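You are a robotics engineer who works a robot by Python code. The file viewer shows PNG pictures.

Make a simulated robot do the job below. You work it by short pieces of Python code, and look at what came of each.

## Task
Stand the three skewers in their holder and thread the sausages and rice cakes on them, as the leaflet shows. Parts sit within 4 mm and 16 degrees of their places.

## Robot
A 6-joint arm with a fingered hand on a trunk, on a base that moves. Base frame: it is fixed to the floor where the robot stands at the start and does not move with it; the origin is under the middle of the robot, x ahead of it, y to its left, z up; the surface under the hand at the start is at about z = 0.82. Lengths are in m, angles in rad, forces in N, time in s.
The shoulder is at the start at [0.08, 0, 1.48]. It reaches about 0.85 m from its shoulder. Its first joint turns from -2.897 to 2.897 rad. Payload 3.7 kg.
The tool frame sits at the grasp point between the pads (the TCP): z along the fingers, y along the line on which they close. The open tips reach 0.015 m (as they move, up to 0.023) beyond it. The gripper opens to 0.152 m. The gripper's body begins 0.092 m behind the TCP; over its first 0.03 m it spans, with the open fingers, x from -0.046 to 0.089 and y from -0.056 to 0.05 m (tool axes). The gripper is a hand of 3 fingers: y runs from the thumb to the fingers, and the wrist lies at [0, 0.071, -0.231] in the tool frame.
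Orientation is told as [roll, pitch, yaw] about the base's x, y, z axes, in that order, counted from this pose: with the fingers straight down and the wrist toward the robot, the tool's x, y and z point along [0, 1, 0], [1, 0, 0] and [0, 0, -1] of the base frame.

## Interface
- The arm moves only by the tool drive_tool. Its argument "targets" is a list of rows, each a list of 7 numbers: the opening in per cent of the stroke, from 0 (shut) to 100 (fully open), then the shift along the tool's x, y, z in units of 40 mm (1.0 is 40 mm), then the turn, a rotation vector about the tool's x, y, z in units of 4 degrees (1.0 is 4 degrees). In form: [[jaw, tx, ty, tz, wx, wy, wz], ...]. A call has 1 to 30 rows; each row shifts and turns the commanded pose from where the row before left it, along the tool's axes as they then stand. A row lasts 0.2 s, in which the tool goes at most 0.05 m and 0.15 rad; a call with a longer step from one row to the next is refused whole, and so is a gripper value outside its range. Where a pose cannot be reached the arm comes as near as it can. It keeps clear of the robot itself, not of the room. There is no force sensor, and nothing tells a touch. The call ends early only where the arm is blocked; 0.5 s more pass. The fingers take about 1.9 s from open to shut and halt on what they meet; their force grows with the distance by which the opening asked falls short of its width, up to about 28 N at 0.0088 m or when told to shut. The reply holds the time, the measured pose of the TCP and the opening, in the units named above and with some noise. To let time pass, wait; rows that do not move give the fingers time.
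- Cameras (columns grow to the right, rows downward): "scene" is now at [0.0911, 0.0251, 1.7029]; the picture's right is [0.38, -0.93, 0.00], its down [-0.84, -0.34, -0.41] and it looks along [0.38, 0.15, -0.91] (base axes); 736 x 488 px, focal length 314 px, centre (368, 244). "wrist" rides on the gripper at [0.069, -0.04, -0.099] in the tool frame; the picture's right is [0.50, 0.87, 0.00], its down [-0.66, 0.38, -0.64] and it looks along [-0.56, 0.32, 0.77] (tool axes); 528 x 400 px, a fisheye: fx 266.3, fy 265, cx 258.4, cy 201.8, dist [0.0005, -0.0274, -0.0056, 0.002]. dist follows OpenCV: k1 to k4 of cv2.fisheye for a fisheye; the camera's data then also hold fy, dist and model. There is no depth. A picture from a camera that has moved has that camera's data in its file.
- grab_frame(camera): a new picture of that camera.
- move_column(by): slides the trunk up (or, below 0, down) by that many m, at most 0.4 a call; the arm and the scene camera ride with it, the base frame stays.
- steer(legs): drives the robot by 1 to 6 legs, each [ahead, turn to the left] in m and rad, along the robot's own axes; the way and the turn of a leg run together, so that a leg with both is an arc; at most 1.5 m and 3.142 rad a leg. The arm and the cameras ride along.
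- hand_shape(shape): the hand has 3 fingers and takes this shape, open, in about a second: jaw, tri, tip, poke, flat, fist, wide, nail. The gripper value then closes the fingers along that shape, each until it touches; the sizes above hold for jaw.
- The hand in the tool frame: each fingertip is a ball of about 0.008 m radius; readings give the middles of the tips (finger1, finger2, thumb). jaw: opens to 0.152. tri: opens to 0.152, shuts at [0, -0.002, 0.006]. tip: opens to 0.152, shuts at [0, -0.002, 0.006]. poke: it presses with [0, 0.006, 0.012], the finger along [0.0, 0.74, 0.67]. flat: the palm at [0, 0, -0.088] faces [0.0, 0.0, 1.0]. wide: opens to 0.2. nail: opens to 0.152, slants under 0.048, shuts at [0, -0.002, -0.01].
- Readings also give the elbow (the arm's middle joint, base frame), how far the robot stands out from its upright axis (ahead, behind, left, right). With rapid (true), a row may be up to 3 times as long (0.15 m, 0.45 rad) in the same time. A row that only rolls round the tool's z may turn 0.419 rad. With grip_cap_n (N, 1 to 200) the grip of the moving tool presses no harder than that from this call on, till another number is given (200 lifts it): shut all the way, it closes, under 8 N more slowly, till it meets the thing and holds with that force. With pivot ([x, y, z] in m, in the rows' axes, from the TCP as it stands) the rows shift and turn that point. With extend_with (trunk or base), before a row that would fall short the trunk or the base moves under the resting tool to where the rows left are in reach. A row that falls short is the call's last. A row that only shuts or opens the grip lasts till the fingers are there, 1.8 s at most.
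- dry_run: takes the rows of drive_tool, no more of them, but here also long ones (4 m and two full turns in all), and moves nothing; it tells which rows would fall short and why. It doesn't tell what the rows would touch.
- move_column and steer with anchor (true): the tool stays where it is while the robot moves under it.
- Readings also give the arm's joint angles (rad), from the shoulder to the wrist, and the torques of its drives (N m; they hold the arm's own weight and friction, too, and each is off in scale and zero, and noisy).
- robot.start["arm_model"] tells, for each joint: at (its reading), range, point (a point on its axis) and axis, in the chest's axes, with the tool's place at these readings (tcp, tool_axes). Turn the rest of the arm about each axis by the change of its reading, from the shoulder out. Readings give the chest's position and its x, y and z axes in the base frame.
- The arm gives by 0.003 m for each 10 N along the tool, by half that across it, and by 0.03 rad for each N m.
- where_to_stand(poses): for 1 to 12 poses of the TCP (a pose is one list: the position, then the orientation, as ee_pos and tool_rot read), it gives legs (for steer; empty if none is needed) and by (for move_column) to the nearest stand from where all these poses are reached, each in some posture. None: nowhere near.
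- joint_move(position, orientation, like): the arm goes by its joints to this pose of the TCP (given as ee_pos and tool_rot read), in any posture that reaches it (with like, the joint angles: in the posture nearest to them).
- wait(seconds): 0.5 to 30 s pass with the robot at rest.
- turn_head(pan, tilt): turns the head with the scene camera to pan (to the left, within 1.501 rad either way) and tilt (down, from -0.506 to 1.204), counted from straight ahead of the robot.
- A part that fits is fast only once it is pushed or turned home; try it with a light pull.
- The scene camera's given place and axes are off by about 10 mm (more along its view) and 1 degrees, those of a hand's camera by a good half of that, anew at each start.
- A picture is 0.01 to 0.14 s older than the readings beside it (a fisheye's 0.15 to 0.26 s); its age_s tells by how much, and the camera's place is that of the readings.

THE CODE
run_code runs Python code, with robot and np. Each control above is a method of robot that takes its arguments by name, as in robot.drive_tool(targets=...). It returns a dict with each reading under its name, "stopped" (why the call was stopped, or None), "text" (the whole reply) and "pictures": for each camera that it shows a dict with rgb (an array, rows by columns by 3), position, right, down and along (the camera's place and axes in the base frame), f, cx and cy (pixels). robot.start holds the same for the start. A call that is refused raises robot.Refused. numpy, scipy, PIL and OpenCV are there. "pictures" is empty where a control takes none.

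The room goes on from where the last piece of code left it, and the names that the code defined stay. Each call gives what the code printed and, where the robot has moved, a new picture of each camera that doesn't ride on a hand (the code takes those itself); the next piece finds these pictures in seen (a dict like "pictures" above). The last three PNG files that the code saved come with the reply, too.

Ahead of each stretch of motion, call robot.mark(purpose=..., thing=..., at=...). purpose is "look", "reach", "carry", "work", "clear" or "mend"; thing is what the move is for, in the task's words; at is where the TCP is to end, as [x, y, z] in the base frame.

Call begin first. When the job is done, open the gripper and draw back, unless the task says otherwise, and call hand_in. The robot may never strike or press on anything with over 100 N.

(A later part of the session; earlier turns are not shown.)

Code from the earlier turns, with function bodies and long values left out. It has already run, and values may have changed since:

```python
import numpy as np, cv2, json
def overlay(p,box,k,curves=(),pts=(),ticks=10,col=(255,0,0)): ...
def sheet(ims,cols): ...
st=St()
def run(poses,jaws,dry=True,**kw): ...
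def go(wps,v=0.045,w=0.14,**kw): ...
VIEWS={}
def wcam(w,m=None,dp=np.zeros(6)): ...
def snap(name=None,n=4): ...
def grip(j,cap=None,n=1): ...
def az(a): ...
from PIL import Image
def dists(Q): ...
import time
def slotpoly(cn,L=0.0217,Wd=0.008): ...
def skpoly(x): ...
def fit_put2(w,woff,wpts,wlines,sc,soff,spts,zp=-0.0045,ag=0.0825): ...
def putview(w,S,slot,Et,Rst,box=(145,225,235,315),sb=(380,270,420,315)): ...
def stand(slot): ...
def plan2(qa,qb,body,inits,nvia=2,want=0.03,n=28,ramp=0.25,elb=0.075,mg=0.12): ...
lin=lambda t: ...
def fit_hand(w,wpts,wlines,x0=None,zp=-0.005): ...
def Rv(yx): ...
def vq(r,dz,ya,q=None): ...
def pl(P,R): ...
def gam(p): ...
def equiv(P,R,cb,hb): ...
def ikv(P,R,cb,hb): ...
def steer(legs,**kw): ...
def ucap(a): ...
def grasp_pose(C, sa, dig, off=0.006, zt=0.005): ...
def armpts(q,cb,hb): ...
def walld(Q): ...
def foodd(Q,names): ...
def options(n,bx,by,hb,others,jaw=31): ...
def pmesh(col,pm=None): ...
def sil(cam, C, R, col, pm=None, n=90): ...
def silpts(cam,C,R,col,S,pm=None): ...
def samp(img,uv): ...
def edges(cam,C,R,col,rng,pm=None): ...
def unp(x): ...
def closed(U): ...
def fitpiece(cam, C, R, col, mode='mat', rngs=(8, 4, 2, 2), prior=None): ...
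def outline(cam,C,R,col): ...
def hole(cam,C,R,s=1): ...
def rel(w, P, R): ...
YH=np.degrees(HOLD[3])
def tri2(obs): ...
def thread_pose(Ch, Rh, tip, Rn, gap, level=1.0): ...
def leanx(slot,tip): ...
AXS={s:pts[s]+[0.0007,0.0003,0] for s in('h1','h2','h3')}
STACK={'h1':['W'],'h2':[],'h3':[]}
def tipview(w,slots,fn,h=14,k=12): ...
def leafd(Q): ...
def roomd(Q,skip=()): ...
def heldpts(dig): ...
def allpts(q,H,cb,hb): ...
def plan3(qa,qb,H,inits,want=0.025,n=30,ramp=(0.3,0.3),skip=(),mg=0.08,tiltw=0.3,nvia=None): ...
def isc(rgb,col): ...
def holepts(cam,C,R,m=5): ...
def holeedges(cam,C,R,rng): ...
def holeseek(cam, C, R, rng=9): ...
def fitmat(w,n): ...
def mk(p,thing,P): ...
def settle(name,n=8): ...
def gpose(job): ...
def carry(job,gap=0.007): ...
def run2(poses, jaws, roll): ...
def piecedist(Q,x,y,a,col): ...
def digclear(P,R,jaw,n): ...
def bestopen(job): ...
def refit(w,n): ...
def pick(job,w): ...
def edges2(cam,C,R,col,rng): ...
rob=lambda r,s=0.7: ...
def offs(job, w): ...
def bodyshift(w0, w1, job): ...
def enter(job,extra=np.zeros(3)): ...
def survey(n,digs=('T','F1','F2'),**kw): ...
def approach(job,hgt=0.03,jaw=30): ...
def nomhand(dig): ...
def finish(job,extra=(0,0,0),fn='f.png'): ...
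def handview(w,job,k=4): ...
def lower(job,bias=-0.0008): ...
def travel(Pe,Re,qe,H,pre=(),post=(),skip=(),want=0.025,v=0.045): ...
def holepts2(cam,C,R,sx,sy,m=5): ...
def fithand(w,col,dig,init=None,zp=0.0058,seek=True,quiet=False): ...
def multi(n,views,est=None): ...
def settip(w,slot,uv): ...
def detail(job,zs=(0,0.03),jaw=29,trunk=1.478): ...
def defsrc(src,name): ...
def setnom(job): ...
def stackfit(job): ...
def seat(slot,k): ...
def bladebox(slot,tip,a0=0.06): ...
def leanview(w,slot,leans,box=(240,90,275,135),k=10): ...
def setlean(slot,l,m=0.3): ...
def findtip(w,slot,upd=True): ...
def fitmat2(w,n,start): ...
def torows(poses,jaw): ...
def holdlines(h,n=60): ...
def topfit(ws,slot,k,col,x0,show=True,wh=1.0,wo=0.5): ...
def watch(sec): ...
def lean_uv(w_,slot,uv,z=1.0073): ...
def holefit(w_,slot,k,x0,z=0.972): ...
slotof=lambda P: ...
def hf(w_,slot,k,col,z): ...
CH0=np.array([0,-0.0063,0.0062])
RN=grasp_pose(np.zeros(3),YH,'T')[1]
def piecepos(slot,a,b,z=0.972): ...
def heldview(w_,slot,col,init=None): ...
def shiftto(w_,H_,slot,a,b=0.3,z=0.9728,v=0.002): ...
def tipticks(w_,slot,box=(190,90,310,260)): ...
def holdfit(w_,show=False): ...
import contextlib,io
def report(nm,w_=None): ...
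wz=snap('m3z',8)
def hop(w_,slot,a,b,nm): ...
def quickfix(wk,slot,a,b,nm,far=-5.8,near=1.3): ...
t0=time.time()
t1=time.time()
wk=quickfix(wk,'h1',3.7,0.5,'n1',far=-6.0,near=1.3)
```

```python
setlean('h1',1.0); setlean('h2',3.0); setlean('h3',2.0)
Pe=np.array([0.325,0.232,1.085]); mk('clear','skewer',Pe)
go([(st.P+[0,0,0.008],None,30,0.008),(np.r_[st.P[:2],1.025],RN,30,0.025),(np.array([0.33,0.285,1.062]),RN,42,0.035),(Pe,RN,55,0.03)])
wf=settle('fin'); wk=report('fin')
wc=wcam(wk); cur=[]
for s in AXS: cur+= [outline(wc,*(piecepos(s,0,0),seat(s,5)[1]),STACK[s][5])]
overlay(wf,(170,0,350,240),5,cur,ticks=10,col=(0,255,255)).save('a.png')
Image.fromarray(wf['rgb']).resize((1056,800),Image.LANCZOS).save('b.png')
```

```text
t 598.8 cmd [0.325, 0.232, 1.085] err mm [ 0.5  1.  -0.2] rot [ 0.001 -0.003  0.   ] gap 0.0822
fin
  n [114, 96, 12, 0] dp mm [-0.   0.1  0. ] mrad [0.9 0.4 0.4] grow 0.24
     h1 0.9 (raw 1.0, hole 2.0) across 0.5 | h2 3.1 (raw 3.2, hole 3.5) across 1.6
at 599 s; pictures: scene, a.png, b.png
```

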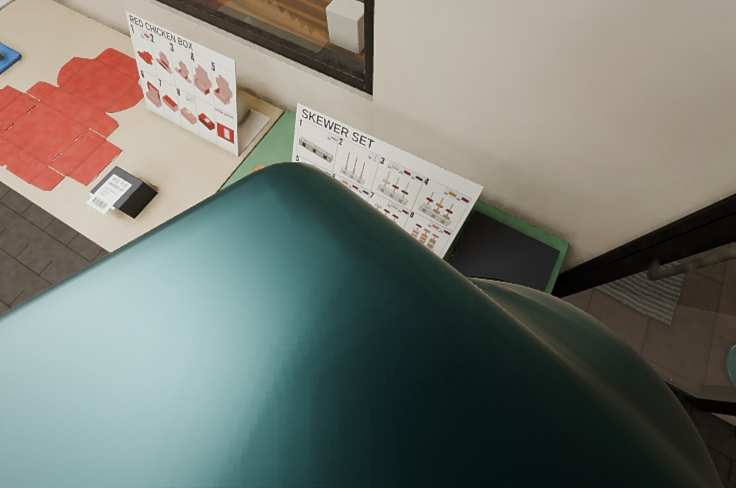

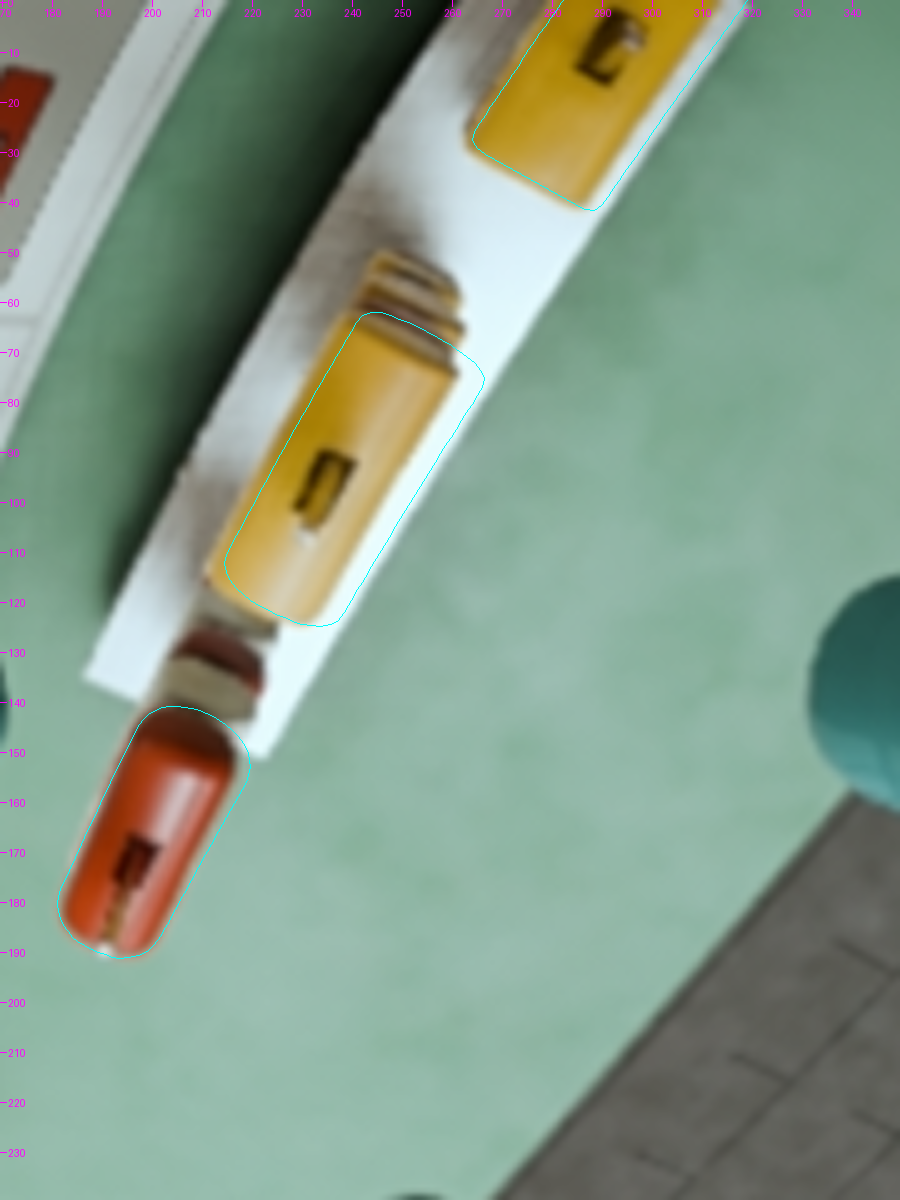

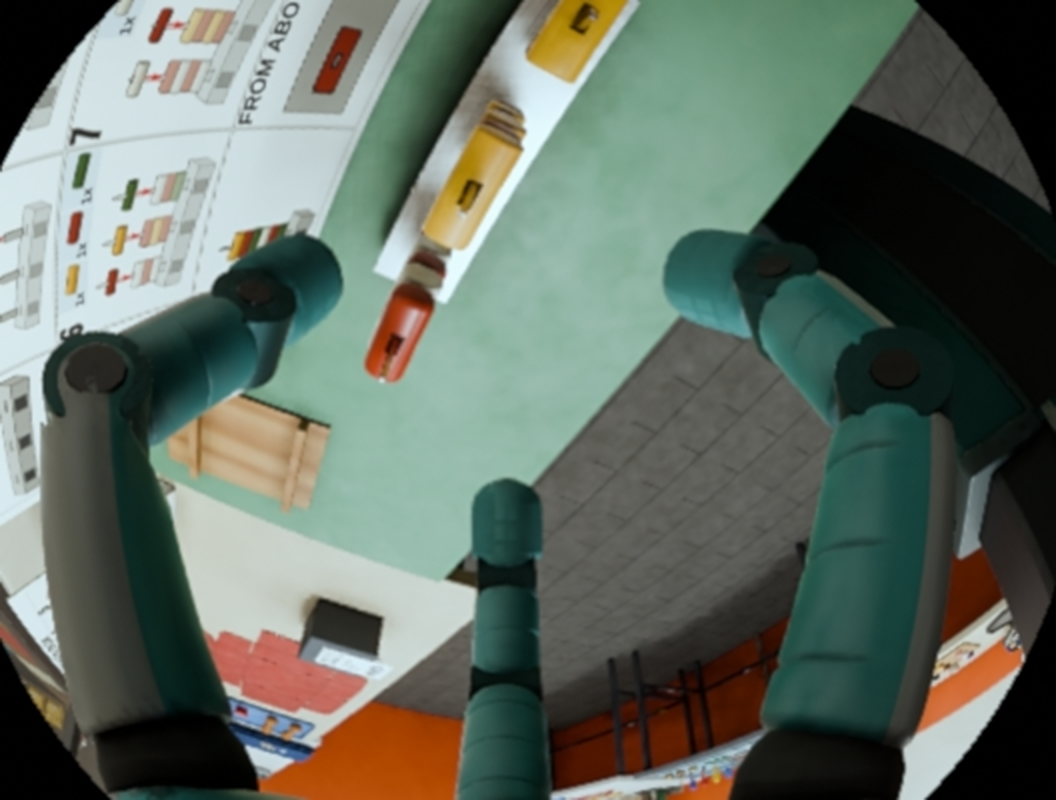

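```python
ims=[holefit(wk,s,5,[a,0.0005,0])[1] for s,a in (('h1',0.001),('h2',0.003),('h3',0.002))]
st.last=robot.wait(seconds=3); wf2=snap('fin2',12); wk2=holdfit(wf2)
ims+=[holefit(wk2,s,5,[a,0.0005,0])[1] for s,a in (('h1',0.001),('h2',0.003),('h3',0.002))]
for s in AXS: findtip(wk2,s,upd=False)
sheet(ims,3).save('a.png')
# joint fit of skewer 2's top piece with its height free, from views on both sides since its last move
for nms in (('n1r','fin2'),):
    topfit([holdfit(VIEWS[n]) for n in nms],'h2',5,'Y',[0.003,0.001,0.972,0])
topfit([holdfit(VIEWS[n]) for n in ('n2r','n1p')],'h2',5,'Y',[0.0025,0.001,0.972,0]);
```

```text
h1 top piece along 0.9 across 0.5 twist 3.0
h2 top piece along 3.1 across 1.6 twist 0.1
h3 top piece along 2.3 across 0.9 twist 5.4
  n [114, 95, 12, 0] dp mm [-0.   0.1  0. ] mrad [1.5 0.2 0.5] grow 0.23
h1 top piece along 0.9 across 0.4 twist 2.9
h2 top piece along 3.1 across 1.5 twist -0.1
h3 top piece along 2.3 across 0.8 twist 1.1
h1 tip lean mm [1.2 1.8] was [1.  0.4] score 22.9 [190.2 190. ]
h2 tip lean mm [2.6 1.7] was [3.  0.5] score 36.9 [232. 108.]
h3 tip lean mm [-5.5  0.6] was [2.  0.4] score 43.4 [307.6  13.9]
  n [19, 58, 11, 0] dp mm [-0.2  0.1 -0. ] mrad [ 0.3  0.6 -1.1] grow 0.23
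  n [114, 95, 12, 0] dp mm [-0.   0.1  0. ] mrad [1.5 0.2 0.5] grow 0.23
h2 5 Y along 3.2 across 1.2 z 0.9721 twist 1.4 res 0.32 n 172
  n [19, 67, 3, 0] dp mm [-0.4  0.2  0.1] mrad [1.3 1.4 0.6] grow 0.24
  n [22, 60, 10, 0] dp mm [-0.2  0.  -0. ] mrad [ 0.1  1.1 -0.7] grow 0.24
h2 5 Y along 2.1 across 1.2 z 0.9709 twist 1.5 res 0.34 n 186
at 602 s; pictures: scene, a.png
```

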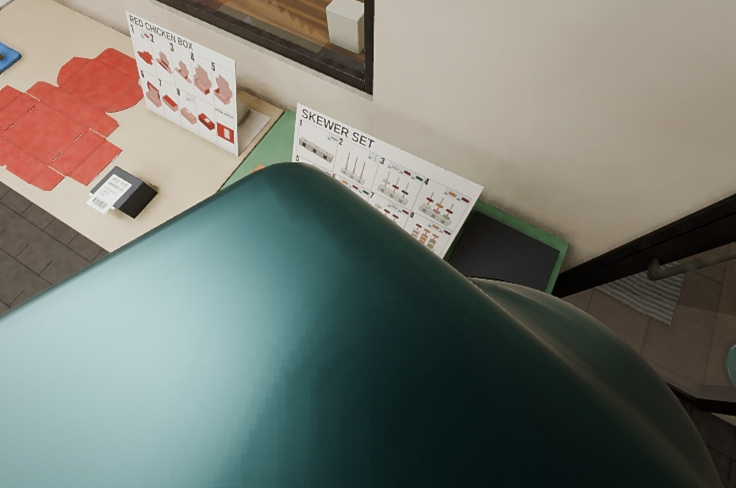

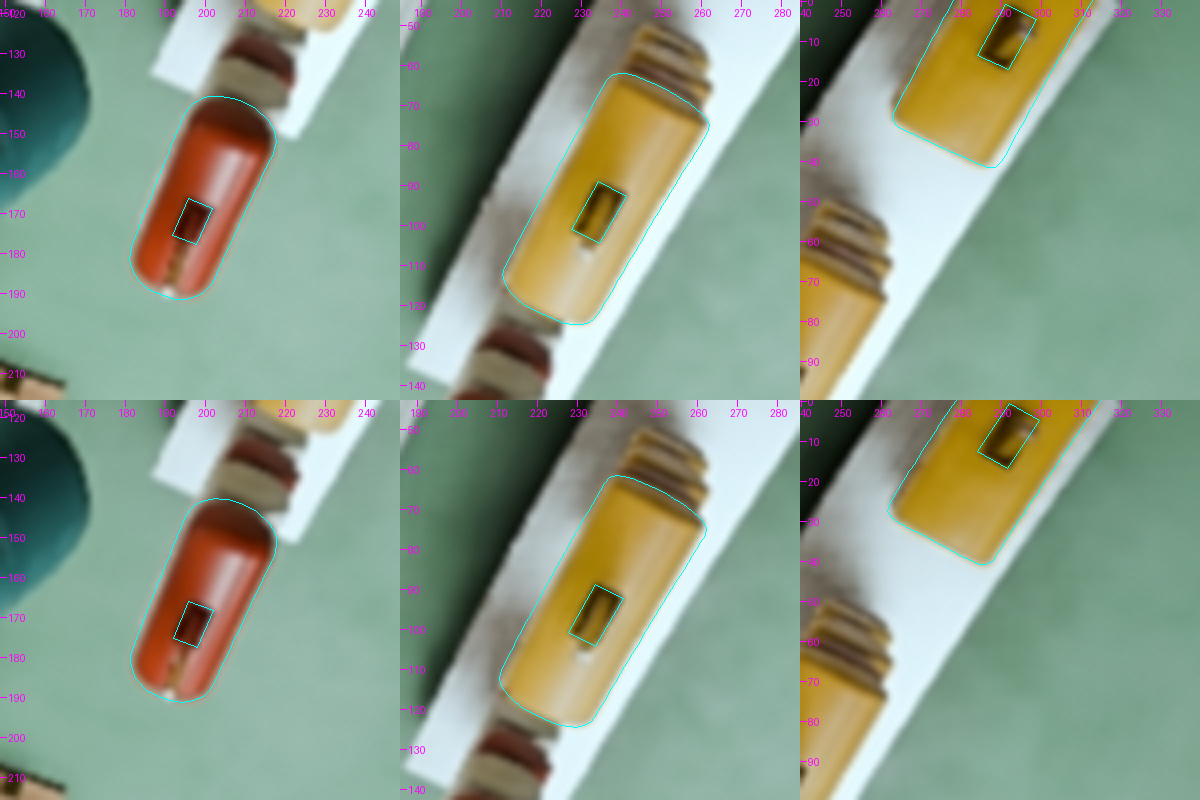

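```python
def quickfix2(wk,slot,a,b,nm,far=-5.8,near=1.2):
    col=STACK[slot][5]; Pg=piecepos(slot,a,b)-RN@CH0; Pc,Rc=rel(wk,Pg,RN); mk('mend','skewer',Pg)
    go([(Pc+[0,0,0.055],Rc,32,0.025),(Pc+[0,0,0.022],Rc,30,0.02),(Pc+[0,0,0.005],Rc,30,0.012),(Pc,Rc,30,0.006)])
    grip(0,4,n=1)
    wg=snap(nm+'g',2); Ch_,Rh2=fithand(wg,col,'T',init=nomhand('T')); wk2=holdfit(wg)
    now=wk2['P']+wk2['R']@Ch_; A=piecepos(slot,far,0.0,now[2]+0.0008)-now; B=piecepos(slot,near,-0.2,now[2]+0.0004)-now
    print('held at %.1f'%((now-AXS[slot])@az(YH)*1e3),(A*1e3).round(1),(B*1e3).round(1)); assert np.linalg.norm(A)<0.013 and np.linalg.norm(B)<0.005
    P0=st.P.copy(); R_=st.R; e=az(YH)*0.0003
    ps=[P0+A*0.3,P0+A*0.65,P0+A+e,P0+A,P0+A+(B-A)*0.35,P0+A+(B-A)*0.72,P0+B-e,P0+B,P0+B]
    mk('mend','skewer',P0+B); run([(p_,R_) for p_ in ps],[0]*8+[30],dry=False)
    settle(nm+'r'); return report(nm+'r')
wk=quickfix2(wk2,'h2',2.6,1.0,'o2',far=-6.0,near=1.1)
tipticks(wk,'h2').save('a.png')
```

```text
t 604.1 cmd [0.3378, 0.2285, 0.978] err mm [0.9 0.5 1.4] rot [ 0.001 -0.003  0.002] gap 0.0452
grip t 605.4 gap 0.0273 tips [[0.0165, 0.0102, 0.0055], [-0.0183, 0.0102, 0.0059], [-0.0006, -0.0256, 0.0073]] None
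in hand mm [ 1.2 -7.9  5.9] roll,pitch,yaw [-0.2  0.1  1.6] hole [11.1  5.9] n 37 17 res 0.22 bottom [ 1.2 -7.9 15. ]
  n [19, 67, 0, 0] dp mm [-0.6 -0.   0. ] mrad [-0.1  2.1  1.5] grow 0.24
held at 3.8 [-9.8 -0.7  0.8] [-2.7 -0.4  0.4]
t 608.0 cmd [0.3352, 0.2281, 0.9784] err mm [0.8 1.1 2. ] rot [ 0.001 -0.003 -0.   ] gap 0.0459
o2r
  n [17, 67, 4, 0] dp mm [-1.   0.1  0.1] mrad [1.1 2.7 0.4] grow 0.22
     h1 1.0 (raw 2.1, hole 1.5) across -0.0 | h2 -5.3 (raw -4.3, hole -6.0) across 0.9 | h3 3.1 (raw 4.0, hole 3.0) across 0.3
at 609 s; pictures: scene, a.png
```

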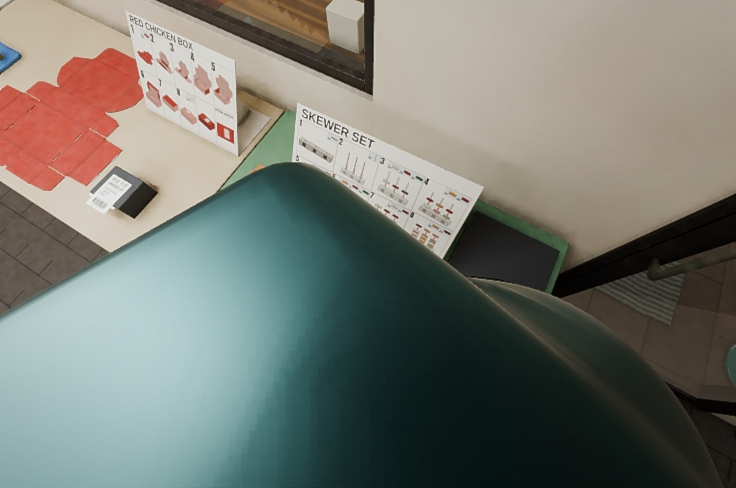

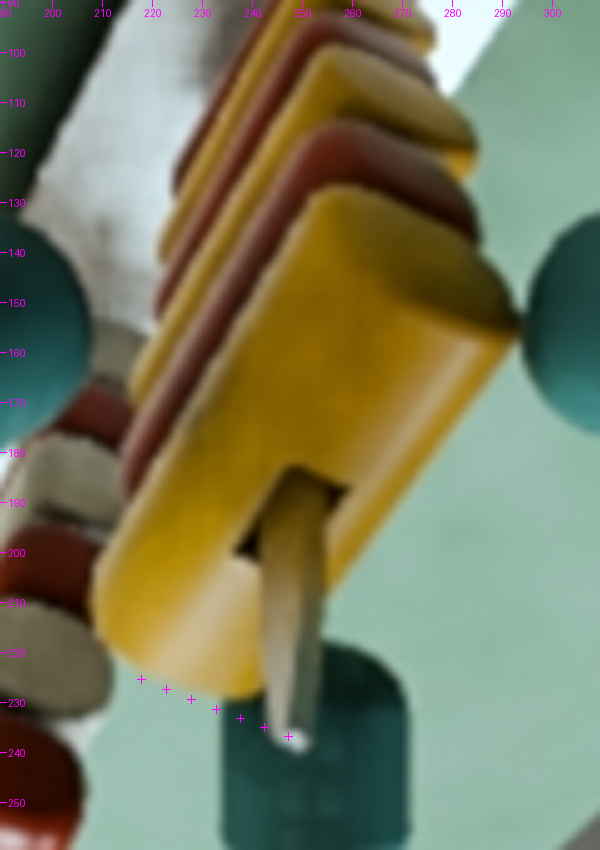

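```python
Pg=piecepos('h2',-5.3,0.7)-RN@CH0; d_=(Pg-wk['P'])*[1,1,0]; print(d_*1000)
mk('mend','skewer',Pg); P0=st.P.copy()
run([(P0+d_*0.5,st.R),(P0+d_,st.R),(P0+d_,st.R)],[30,28,0],dry=False,grip_cap_n=4)
wg=snap('q2g',2); Ch_,Rh2=fithand(wg,'Y','T',init=nomhand('T')); wk_=holdfit(wg); now=wk_['P']+wk_['R']@Ch_
B=piecepos('h2',2.0,0.0,now[2]+0.0005)-now; print('held at %.1f'%((now-AXS['h2'])@az(YH)*1e3),B*1e3); assert np.linalg.norm(B)<0.01
P0=st.P.copy(); mk('mend','skewer',P0+B); run([(P0+B*t,st.R) for t in (0.25,0.55,0.82,1)],[0]*4,dry=False)
wb=snap('q2b',3); Ch_,Rh2=fithand(wb,'Y','T',init=(Ch_,Rh2)); wk_=holdfit(wb); now=wk_['P']+wk_['R']@Ch_; a_=(now-AXS['h2'])@az(YH)*1e3; print('now at %.1f'%a_)
if a_<1.7: P0=st.P.copy(); run([(P0+az(YH)*(2.1-a_)*1e-3,st.R)],[0],dry=False)
mk('clear','skewer',[st.P[0],st.P[1],1.08]); grip(30)
settle('q2r'); wk=report('q2r'); tipticks(wk,'h2').save('a.png')
```

```text
[-4.15  -0.508 -0.   ]
t 610.3 cmd [0.331, 0.2276, 0.9784] err mm [-0.2  0.8  1. ] rot [ 0.003 -0.003 -0.   ] gap 0.0278
in hand mm [ 1.4 -7.1  5.9] roll,pitch,yaw [0.3 0.1 0.8] hole [11.3  5.8] n 35 18 res 0.28 bottom [ 1.3 -7.1 15. ]
  n [18, 66, 0, 0] dp mm [-0.5 -0.   0. ] mrad [-0.1  1.9  0.5] grow 0.13
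held at -4.1 [6.035 1.263 0.5  ]
t 611.7 cmd [0.3371, 0.2289, 0.9789] err mm [-1.4  1.   1.4] rot [ 0.001 -0.003  0.002] gap 0.0262
in hand mm [ 0.9 -6.6  5.9] roll,pitch,yaw [-0.3 -0.   0.6] hole [11.1  6. ] n 34 18 res 0.26 bottom [ 0.9 -6.6 15. ]
  n [20, 68, 0, 0] dp mm [-0.7 -0.   0. ] mrad [-0.1  2.3  1.3] grow 0.31
now at 1.1
t 612.4 cmd [0.3381, 0.2289, 0.9789] err mm [-1.4  0.5  1.8] rot [ 0.001 -0.003 -0.   ] gap 0.0267
grip t 613.5 gap 0.0454 tips [[0.0257, 0.0146, 0.0061], [-0.0254, 0.0147, 0.0064], [0.0002, -0.0322, 0.0065]] None
q2r
  n [20, 66, 6, 0] dp mm [-0.1  0.2  0.1] mrad [1.5 0.3 1.4] grow 0.25
     h1 0.2 (raw 0.5, hole 1.0) across 0.8 | h2 3.2 (raw 3.3, hole 3.0) across 1.0 | h3 5.0 (raw 5.0, hole 5.5) across 0.5
at 614 s; pictures: scene, a.png
```

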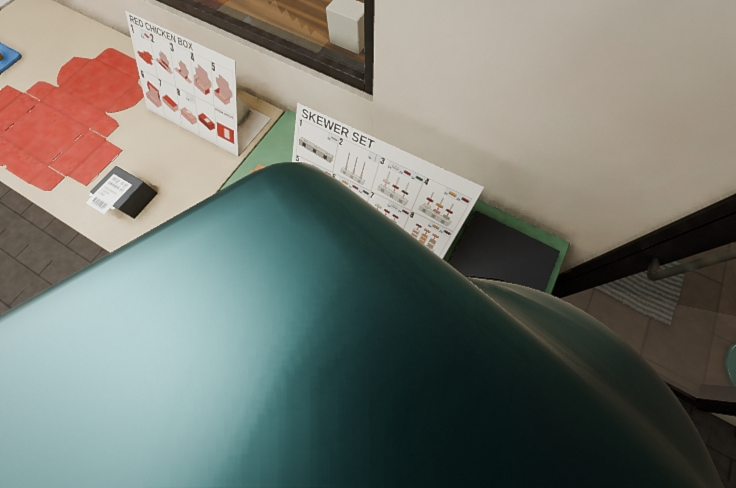

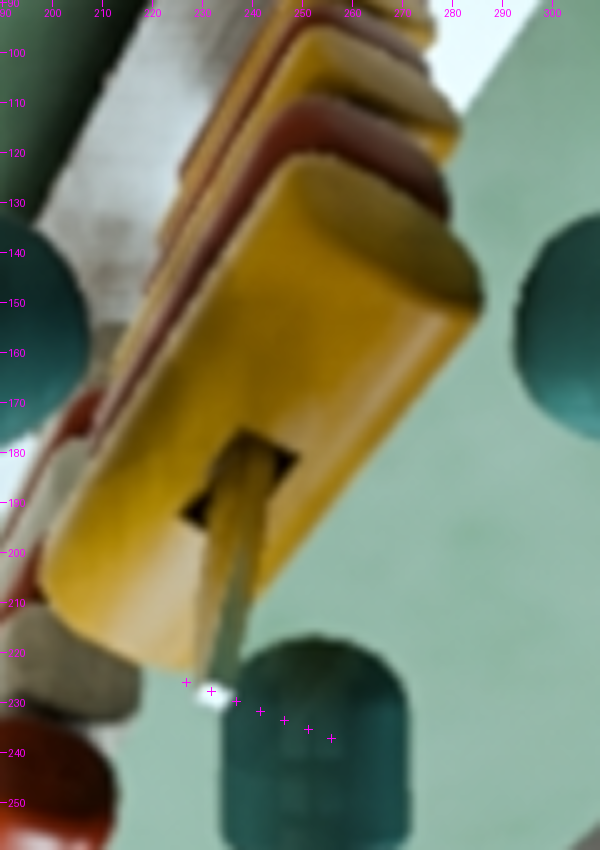

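```python
def heldpos(nm,slot,init,n=3):
    w_=snap(nm,n); H_=fithand(w_,STACK[slot][5],'T',init=init); k_=holdfit(w_); now=k_['P']+k_['R']@H_[0]; d=now-AXS[slot]
    print(nm,'held at %.1f across %.1f z %.4f'%(d@az(YH)*1e3,d@az(YH+90)*1e3,now[2])); return now,H_,k_
def upright(wk,slot,a,b,nm,far=-5.7,near=1.3):
    Pg=piecepos(slot,a,b)-RN@CH0; Pc,Rc=rel(wk,Pg,RN); mk('mend','skewer',Pg)
    go([(Pc+[0,0,0.022],Rc,30,0.02),(Pc+[0,0,0.005],Rc,30,0.012),(Pc,Rc,30,0.006)])
    grip(0,4,n=1)
    now,H_,_=heldpos(nm+'g',slot,nomhand('T'),2); z=now[2]
    A=piecepos(slot,far,0.2,z+0.0008)-now; B=piecepos(slot,near,0.0,z+0.0002)-now; assert np.linalg.norm(A)<0.013 and np.linalg.norm(B)<0.006
    P0=st.P.copy(); R_=st.R; e=az(YH)*0.0003
    ps=[P0+A*0.3,P0+A*0.65,P0+A+e,P0+A,P0+A+(B-A)*0.35,P0+A+(B-A)*0.72,P0+B-2*e,P0+B]
    mk('mend','skewer',P0+B); run([(p_,R_) for p_ in ps],[0]*8,dry=False)
    return heldpos(nm+'b',slot,H_,4)
wk=hop(VIEWS['q2r'],'h3',4.6,0.5,'r3p')
now,H_,k_=upright(wk,'h3',4.0,0.4,'r3'); tipticks(k_,'h3').save('a.png')
```

```text
t 615.8 cmd [0.3456, 0.1481, 1.0258] err mm [-1.2 -0.4  2.6] rot [ 0.001 -0.003  0.   ] gap 0.0454
r3p
  n [21, 81, 10, 28] dp mm [-0.2  0.3  0.2] mrad [4.5 0.9 0.4] grow 0.33
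     h1 0.1 (raw 0.5, hole 0.0) across 0.5 | h2 3.2 (raw 3.5, hole 4.0) across 0.3 | h3 5.1 (raw 5.3, hole 4.5) across -0.4
t 617.4 cmd [0.3455, 0.1476, 0.9762] err mm [-1.6  1.7  0.7] rot [ 0.002 -0.002 -0.001] gap 0.0454
grip t 618.7 gap 0.0284 tips [[0.018, 0.0105, 0.0059], [-0.017, 0.0101, 0.0076], [-0.0001, -0.0244, 0.006]] None
in hand mm [-0.3 -7.   5.6] roll,pitch,yaw [-0.3  0.   0.3] hole [11.3  6. ] n 35 19 res 0.22 bottom [-0.3 -7.  14.7]
  n [18, 70, 10, 28] dp mm [-0.6 -0.4  0.1] mrad [ 0.7  1.7 -0.1] grow 0.16
r3g held at 4.5 across 0.4 z 0.9717
t 620.5 cmd [0.3424, 0.147, 0.9764] err mm [-1.2  1.1  0.3] rot [ 0.002 -0.002 -0.001] gap 0.0269
in hand mm [-0.3 -8.7  5.6] roll,pitch,yaw [-0.8  0.1  0.1] hole [11.3  5.9] n 34 18 res 0.27 bottom [-0.3 -8.5 14.7]
  n [18, 71, 9, 28] dp mm [-1.  -0.6  0.2] mrad [0.8 2.4 0.8] grow 0.14
r3b held at 2.8 across -0.6 z 0.9715
at 621 s; pictures: scene, a.png
```

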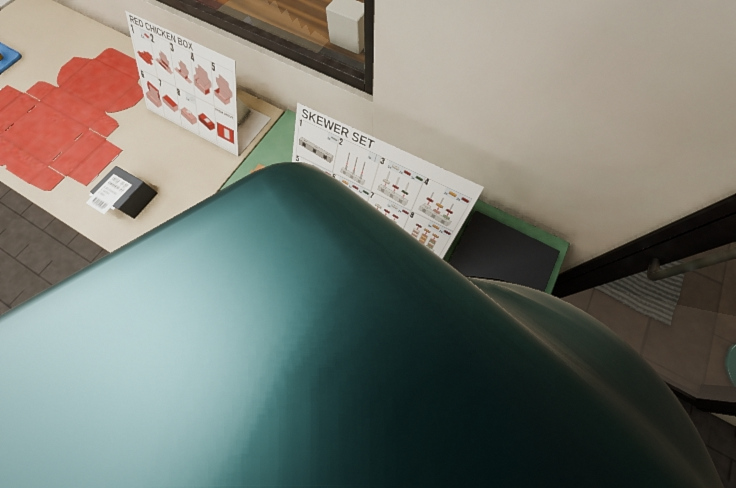

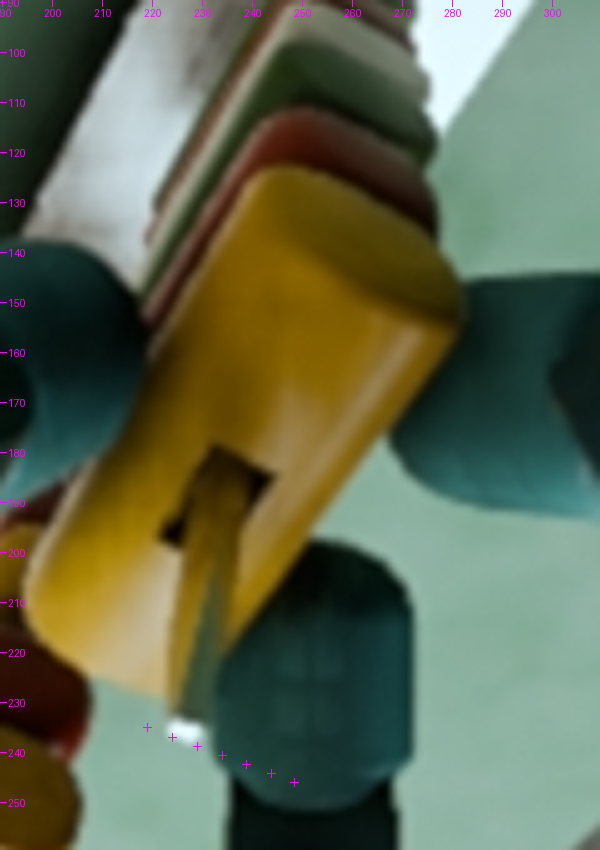

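```python
def swing(now,H_,slot,nm,far=-5.6,near=1.2,z=0.9724):
    A=piecepos(slot,far,0.1,z+0.0005)-now; B=piecepos(slot,near,0.0,z)-now; P0=st.P.copy(); R_=st.R; e=az(YH)*0.0003
    ps=[P0+A*0.35,P0+A*0.7,P0+A+e,P0+A,P0+A+(B-A)*0.35,P0+A+(B-A)*0.7,P0+B-2*e,P0+B]
    mk('mend','skewer',P0+B); run([(p_,R_) for p_ in ps],[0]*8,dry=False)
    return heldpos(nm,slot,H_,4)
now,H_,k_=swing(now,H_,'h3','r3c'); tipticks(k_,'h3').save('a.png')
with contextlib.redirect_stdout(io.StringIO()) as f_: report('r3c')
print(f_.getvalue())
```

```text
t 622.7 cmd [0.3407, 0.1475, 0.9773] err mm [-0.9  1.1  0.5] rot [ 0.002 -0.002 -0.001] gap 0.0269
in hand mm [-0.2 -8.6  5.6] roll,pitch,yaw [-0.6  0.   0.5] hole [11.2  6. ] n 36 18 res 0.23 bottom [-0.3 -8.4 14.7]
  n [18, 70, 10, 28] dp mm [-0.9 -0.   0.3] mrad [3.2 2.3 0.8] grow 0.14
r3c held at 1.4 across 0.2 z 0.9727
r3c
  n [18, 70, 10, 28] dp mm [-0.9 -0.   0.3] mrad [3.2 2.3 0.8] grow 0.14
     h1 0.2 (raw 1.6, hole 0.0) across 0.1 | h2 5.1 (raw 6.3, hole 6.0) across 0.1 | h3 1.3 (raw 2.3, hole 1.5) across 0.6
at 623 s; pictures: scene, a.png
```

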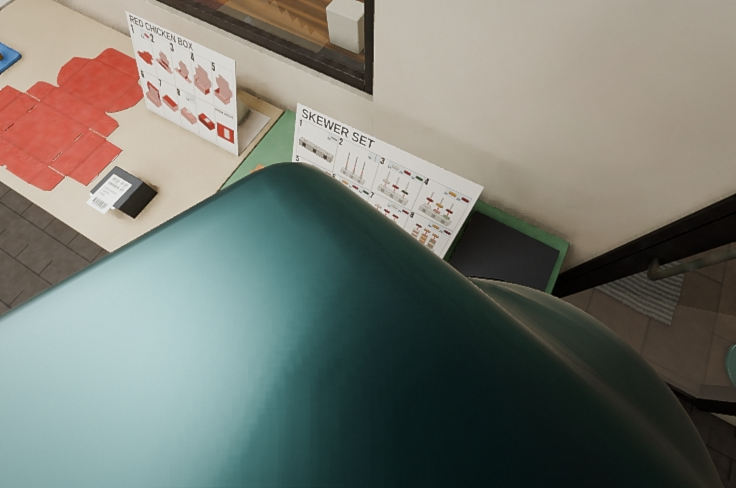

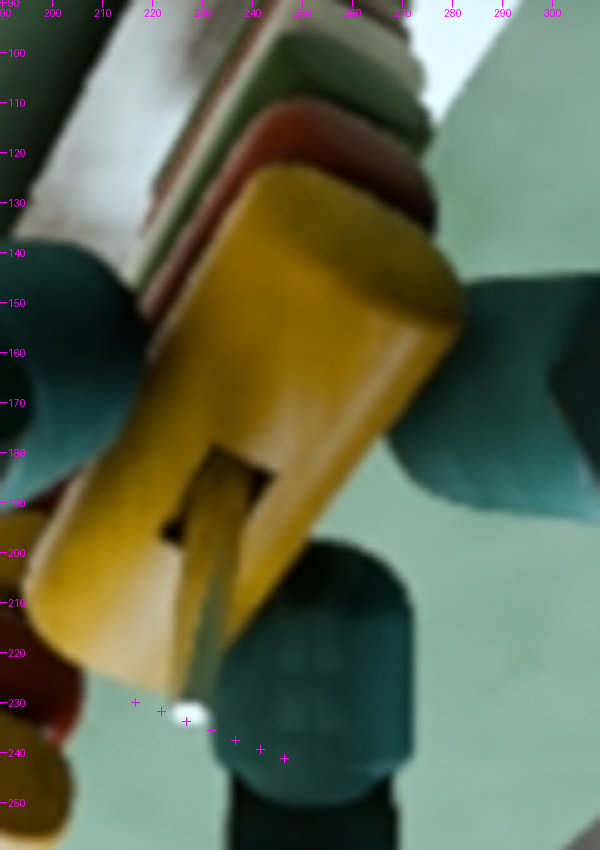

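```python
P0=st.P.copy(); mk('mend','skewer',P0-az(YH)*0.0005); run([(P0-az(YH)*0.0005,st.R)],[0],dry=False)
now,H_,k_=heldpos('r3d','h3',H_,4)
mk('clear','skewer',[st.P[0],st.P[1],1.03]); grip(30)
settle('r3r'); wk=report('r3r'); tipticks(wk,'h3').save('a.png')
```

```text
t 623.4 cmd [0.3402, 0.1474, 0.9773] err mm [-0.4  1.3  0.5] rot [ 0.002 -0.002 -0.001] gap 0.0268
in hand mm [-0.2 -8.6  5.6] roll,pitch,yaw [-0.4  0.2  0.4] hole [11.2  5.9] n 36 18 res 0.25 bottom [-0.3 -8.3 14.7]
  n [18, 70, 10, 28] dp mm [-0.8  0.   0.3] mrad [3.3 2.  0.3] grow 0.16
r3d held at 1.3 across 0.3 z 0.9727
grip t 624.6 gap 0.0448 tips [[0.0255, 0.0151, 0.0065], [-0.0264, 0.015, 0.0053], [0.0003, -0.0325, 0.0066]] None
r3r
  n [18, 76, 10, 28] dp mm [-0.8  0.   0.3] mrad [ 3.4  2.  -0.2] grow 0.14
     h1 0.4 (raw 1.3, hole 0.5) across 0.0 | h2 5.2 (raw 6.1, hole 6.0) across -0.0 | h3 2.3 (raw 3.1, hole 2.0) across -0.5
at 625 s; pictures: scene, a.png
```

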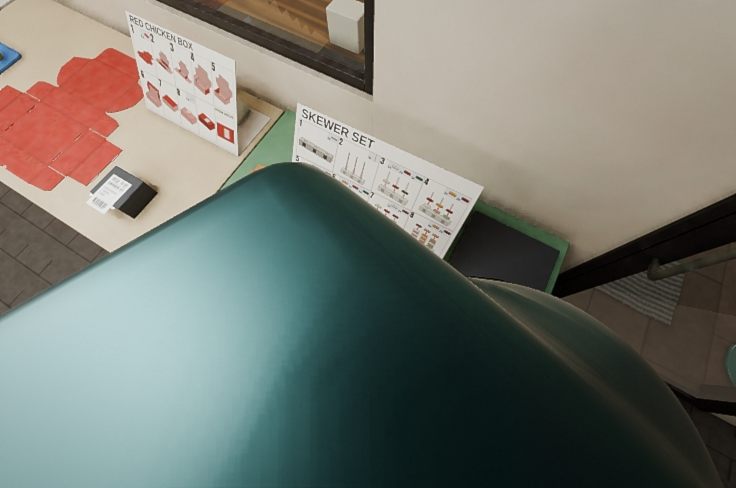

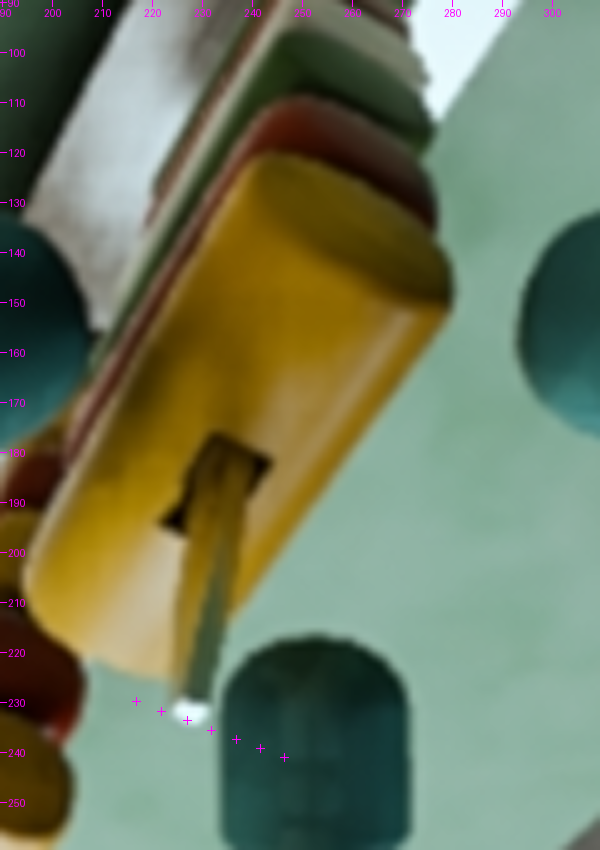

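```python
mk('mend','skewer',st.P-az(YH)*0.001); P0=st.P.copy(); d_=(piecepos('h3',0.8,0)-wk['R']@np.array([0,-0.0074,0.0057])-wk['P'])*[1,1,0]; print(d_*1e3)
run([(P0+d_,st.R)]*3,[26,0,0],dry=False,grip_cap_n=4)
now,H_,k_=heldpos('s3g','h3',nomhand('T'),4)
for i in range(2):
    a_=(now-AXS['h3'])@az(YH)*1e3
    if abs(a_-0.4)<0.35: break
    P0=st.P.copy(); run([(P0+az(YH)*(0.4-a_)*1e-3*t,st.R) for t in (0.6,1)],[0,0],dry=False); now,H_,k_=heldpos('s3h','h3',H_,4)
tipticks(k_,'h3').save('a.png')
```

```text
[ 0.624 -0.063 -0.   ]
t 627.0 cmd [0.3408, 0.1474, 0.9773] err mm [-1.   1.3  0.5] rot [ 0.002 -0.002 -0.001] gap 0.0278
in hand mm [ 1.  -8.4  5.7] roll,pitch,yaw [-0.4 -0.   0. ] hole [11.2  5.9] n 35 19 res 0.19 bottom [ 1.  -8.3 14.8]
  n [17, 70, 10, 28] dp mm [-0.9  0.1  0.3] mrad [3.6 2.3 0.6] grow 0.14
s3g held at 1.2 across -0.9 z 0.9726
t 627.9 cmd [0.34, 0.1473, 0.9773] err mm [-0.2  1.4  0.5] rot [ 0.002 -0.002 -0.001] gap 0.0271
in hand mm [ 1.1 -8.9  5.7] roll,pitch,yaw [-0.2  0.5  0.5] hole [11.4  5.9] n 33 18 res 0.15 bottom [ 1.  -8.8 14.8]
  n [17, 69, 10, 28] dp mm [-0.7  0.1  0.3] mrad [3.2 2.  0.9] grow 0.15
s3h held at 1.7 across -1.0 z 0.9727
t 628.8 cmd [0.3388, 0.1472, 0.9773] err mm [ 0.4 -1.1  2.6] rot [ 0.002 -0.002 -0.001] gap 0.0256
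in hand mm [ 1.2 -8.7  5.7] roll,pitch,yaw [0.  0.4 0. ] hole [11.3  5.9] n 33 17 res 0.12 bottom [ 1.1 -8.6 14.8]
  n [17, 69, 9, 28] dp mm [-0.4  0.3  0.2] mrad [3.7 1.2 1. ] grow 0.22
s3h held at 0.6 across -1.8 z 0.9732
at 629 s; pictures: scene, a.png
```

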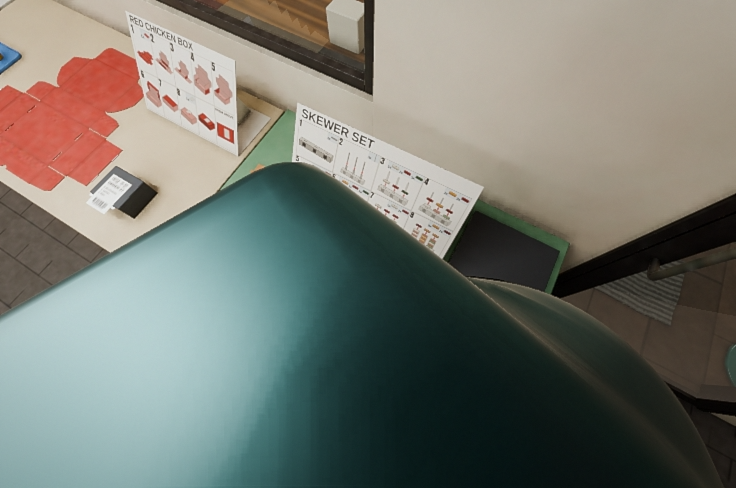

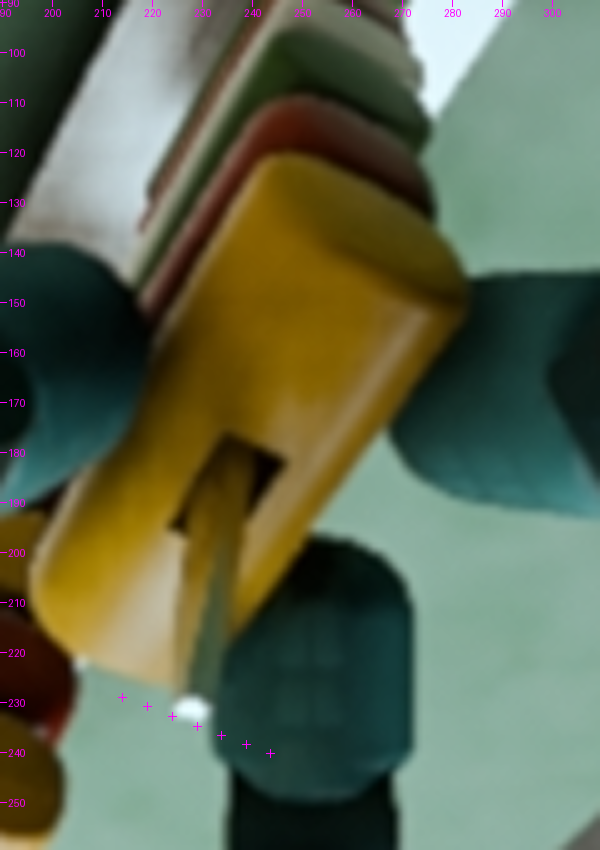

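```python
mk('clear','skewer',[st.P[0],st.P[1],1.03]); grip(30)
settle('s3r'); wk=report('s3r'); tipticks(wk,'h3').save('a.png')
```

```text
grip t 630.0 gap 0.0472 tips [[0.0263, 0.0144, 0.0058], [-0.0262, 0.0152, 0.0063], [0.0001, -0.0328, 0.0061]] None
s3r
  n [18, 74, 9, 28] dp mm [-0.4  0.3  0.2] mrad [3.6 1.2 0.2] grow 0.23
     h1 -0.2 (raw 0.5, hole -1.0) across 1.1 | h2 5.1 (raw 5.6, hole 5.5) across 0.6 | h3 1.3 (raw 1.8, hole 1.5) across -0.7
at 631 s; pictures: scene, a.png
```

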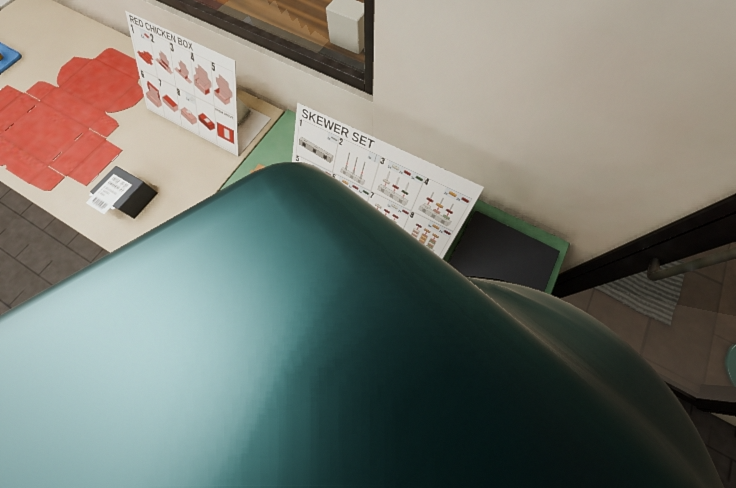

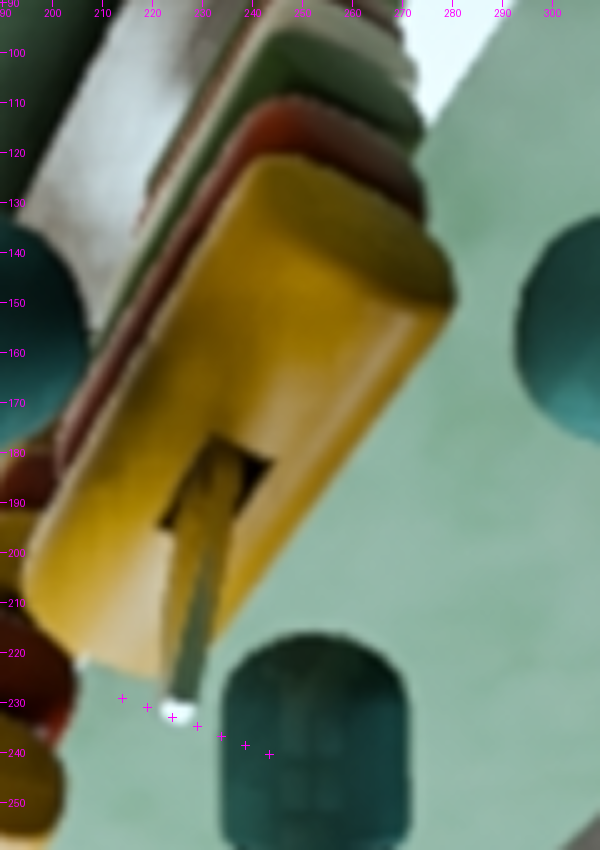

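```python
wk=hop(VIEWS['s3r'],'h2',4.2,0.4,'s2p')
Pg=piecepos('h2',3.8,0.4)-RN@CH0; Pc,Rc=rel(wk,Pg,RN); mk('mend','skewer',Pg)
go([(Pc+[0,0,0.022],Rc,30,0.02),(Pc+[0,0,0.005],Rc,30,0.012),(Pc,Rc,30,0.006)])
wg=snap('s2g',4); k_=holdfit(wg); B=piecepos('h2',-2.0,0.1)-k_['R']@np.array([0.3e-3,-0.0076,0.0057])-k_['P']; B[2]=0.0005; print(B*1e3); assert np.linalg.norm(B)<0.011
P0=st.P.copy(); mk('mend','skewer',P0+B)
run([(P0,st.R)]+[(P0+B*t,st.R) for t in (0.25,0.58,0.86,1)],[0]*5,dry=False,grip_cap_n=4)
now,H_,k_=heldpos('s2h','h2',nomhand('T'),3); a_=(now-AXS['h2'])@az(YH)*1e3
if a_>-1.5:
    P0=st.P.copy(); run([(P0+az(YH)*(-2.1-a_)*1e-3,st.R)],[0],dry=False); now,H_,k_=heldpos('s2i','h2',H_,2)
mk('clear','skewer',[st.P[0],st.P[1],1.08]); grip(30)
settle('s2r'); wk=report('s2r'); tipticks(wk,'h2').save('a.png')
```

```text
t 632.3 cmd [0.3392, 0.2288, 1.0256] err mm [-1.1  1.1  1.6] rot [ 0.001 -0.002 -0.002] gap 0.0461
s2p
  n [25, 80, 0, 0] dp mm [-0.7 -0.   0. ] mrad [-0.2  3.6  1.1] grow 0.30
     h1 0.2 (raw 1.1, hole 1.0) across -0.6 | h2 5.3 (raw 6.2, hole 5.5) across 0.7 | h3 1.5 (raw 2.3, hole 1.0) across 0.1
t 634.0 cmd [0.3404, 0.2278, 0.977] err mm [-0.4  1.1  2. ] rot [-0.001  0.     0.001] gap 0.0461
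  n [20, 69, 7, 0] dp mm [-0.9  0.1  0.1] mrad [ 1.   2.5 -0.3] grow 0.27
[-7.129 -0.218  0.5  ]
t 636.1 cmd [0.3332, 0.2276, 0.9775] err mm [0.4 0.4 1.5] rot [ 0.001  0.001 -0.001] gap 0.0285
in hand mm [-1.  -7.9  5.7] roll,pitch,yaw [-0.5 -0.2  1.3] hole [11.1  5.9] n 36 18 res 0.23 bottom [-0.9 -7.8 14.8]
  n [19, 67, 0, 0] dp mm [-1.1 -0.   0. ] mrad [-0.2  3.   0.9] grow 0.30
s2h held at -1.2 across 1.4 z 0.9725
t 636.8 cmd [0.3324, 0.2275, 0.9775] err mm [-0.7  1.1  0.5] rot [-0.001  0.    -0.001] gap 0.0293
in hand mm [-0.8 -7.8  5.7] roll,pitch,yaw [-0.5 -0.1  1. ] hole [11.3  6. ] n 36 18 res 0.20 bottom [-0.8 -7.7 14.8]
  n [19, 66, 0, 0] dp mm [-0.5 -0.   0. ] mrad [-0.1  1.9  1.1] grow 0.21
s2i held at -2.2 across 1.7 z 0.9721
grip t 638.0 gap 0.0445 tips [[0.0262, 0.0159, 0.0054], [-0.0265, 0.0147, 0.006], [-0.0002, -0.0311, 0.0062]] None
s2r
  n [19, 64, 3, 0] dp mm [-0.7  0.   0.1] mrad [0.3 2.3 1.2] grow 0.20
     h1 0.2 (raw 1.0, hole 0.5) across 0.5 | h2 -2.1 (raw -1.4, hole -2.5) across 1.0 | h3 2.3 (raw 2.9, hole 2.0) across 0.2
at 639 s; pictures: scene, a.png
```

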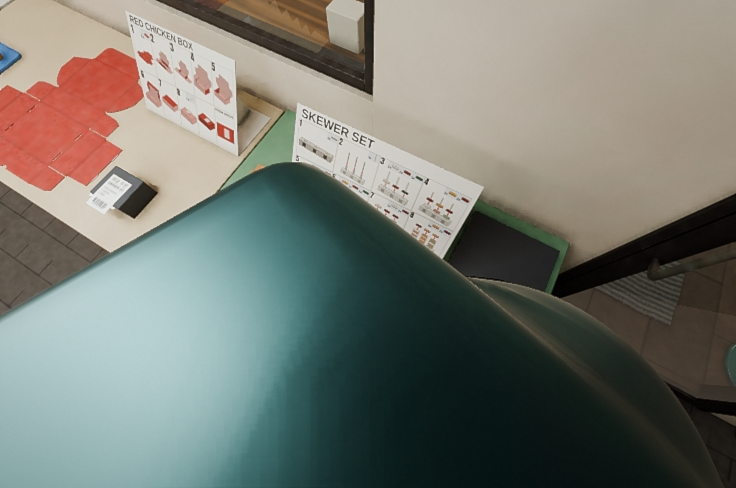

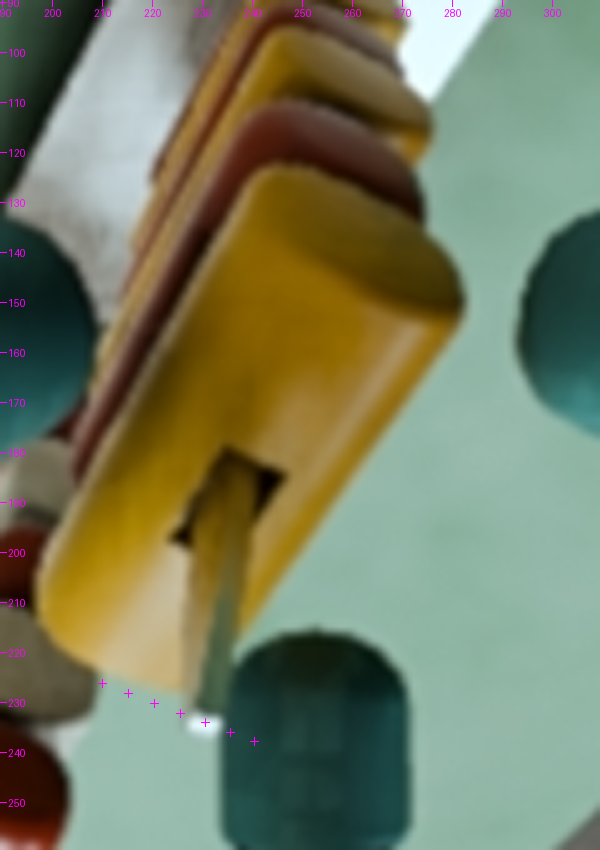

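```python
Pe=np.array([0.325,0.212,1.09]); mk('clear','skewer',Pe)
go([(st.P+[0,0,0.008],None,30,0.008),(np.r_[st.P[:2],1.028],RN,30,0.025),(Pe,RN,55,0.028)])
settle('end1'); report('end1')
st.last=robot.wait(seconds=4); wf=snap('end2',12); wk=report('end2')
wc=wcam(wk); cur=[outline(wc,piecepos(s,0,0),seat(s,5)[1],STACK[s][5]) for s in AXS]
overlay(wf,(160,0,340,230),5,cur,ticks=10,col=(0,255,255)).save('a.png')
Image.fromarray(wf['rgb']).resize((1056,800),Image.LANCZOS).save('b.png')
```

```text
DRY would fall short: row 5 (row 5: joint 5 at its end (1 is at the shoulder); short by 0.005 m and 0.0 rad; no clear posture reaches the last pose from here; it does with the base -0.1 m ahead and 0.0 to the left; it does with the tool turned by [0.017, -0.262, 0.0] rad about the base axes; with extend_with the robot looks for a place from which the rows are in reach)
fingertips at the last pose, as now bent (base frame): [[0.311, 0.185, 1.085], [0.308, 0.237, 1.085], [0.355, 0.214, 1.085]]
Traceback (most recent call last):
  File "code229", line 3, in <module>
    go([(st.P+[0,0,0.008],None,30,0.008),(np.r_[st.P[:2],1.028],RN,30,0.025),(Pe,RN,55,0.028)])
    ~~^^^^^^^^^^^^^^^^^^^^^^^^^^^^^^^^^^^^^^^^^^^^^^^^^^^^^^^^^^^^^^^^^^^^^^^^^^^^^^^^^^^^^^^^^
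  File "code14", line 44, in go
    poses,jaws=path(wps,v=v,w=w); return run(poses,jaws,**kw)
                                         ~~~^^^^^^^^^^^^^^^^^
  File "code14", line 36, in run
    if 'would fall short' in t: print('DRY',t); raise RuntimeError('dry run')
                                                ^^^^^^^^^^^^^^^^^^^^^^^^^^^^^
RuntimeError: dry run
at 639 s; pictures: scene
```

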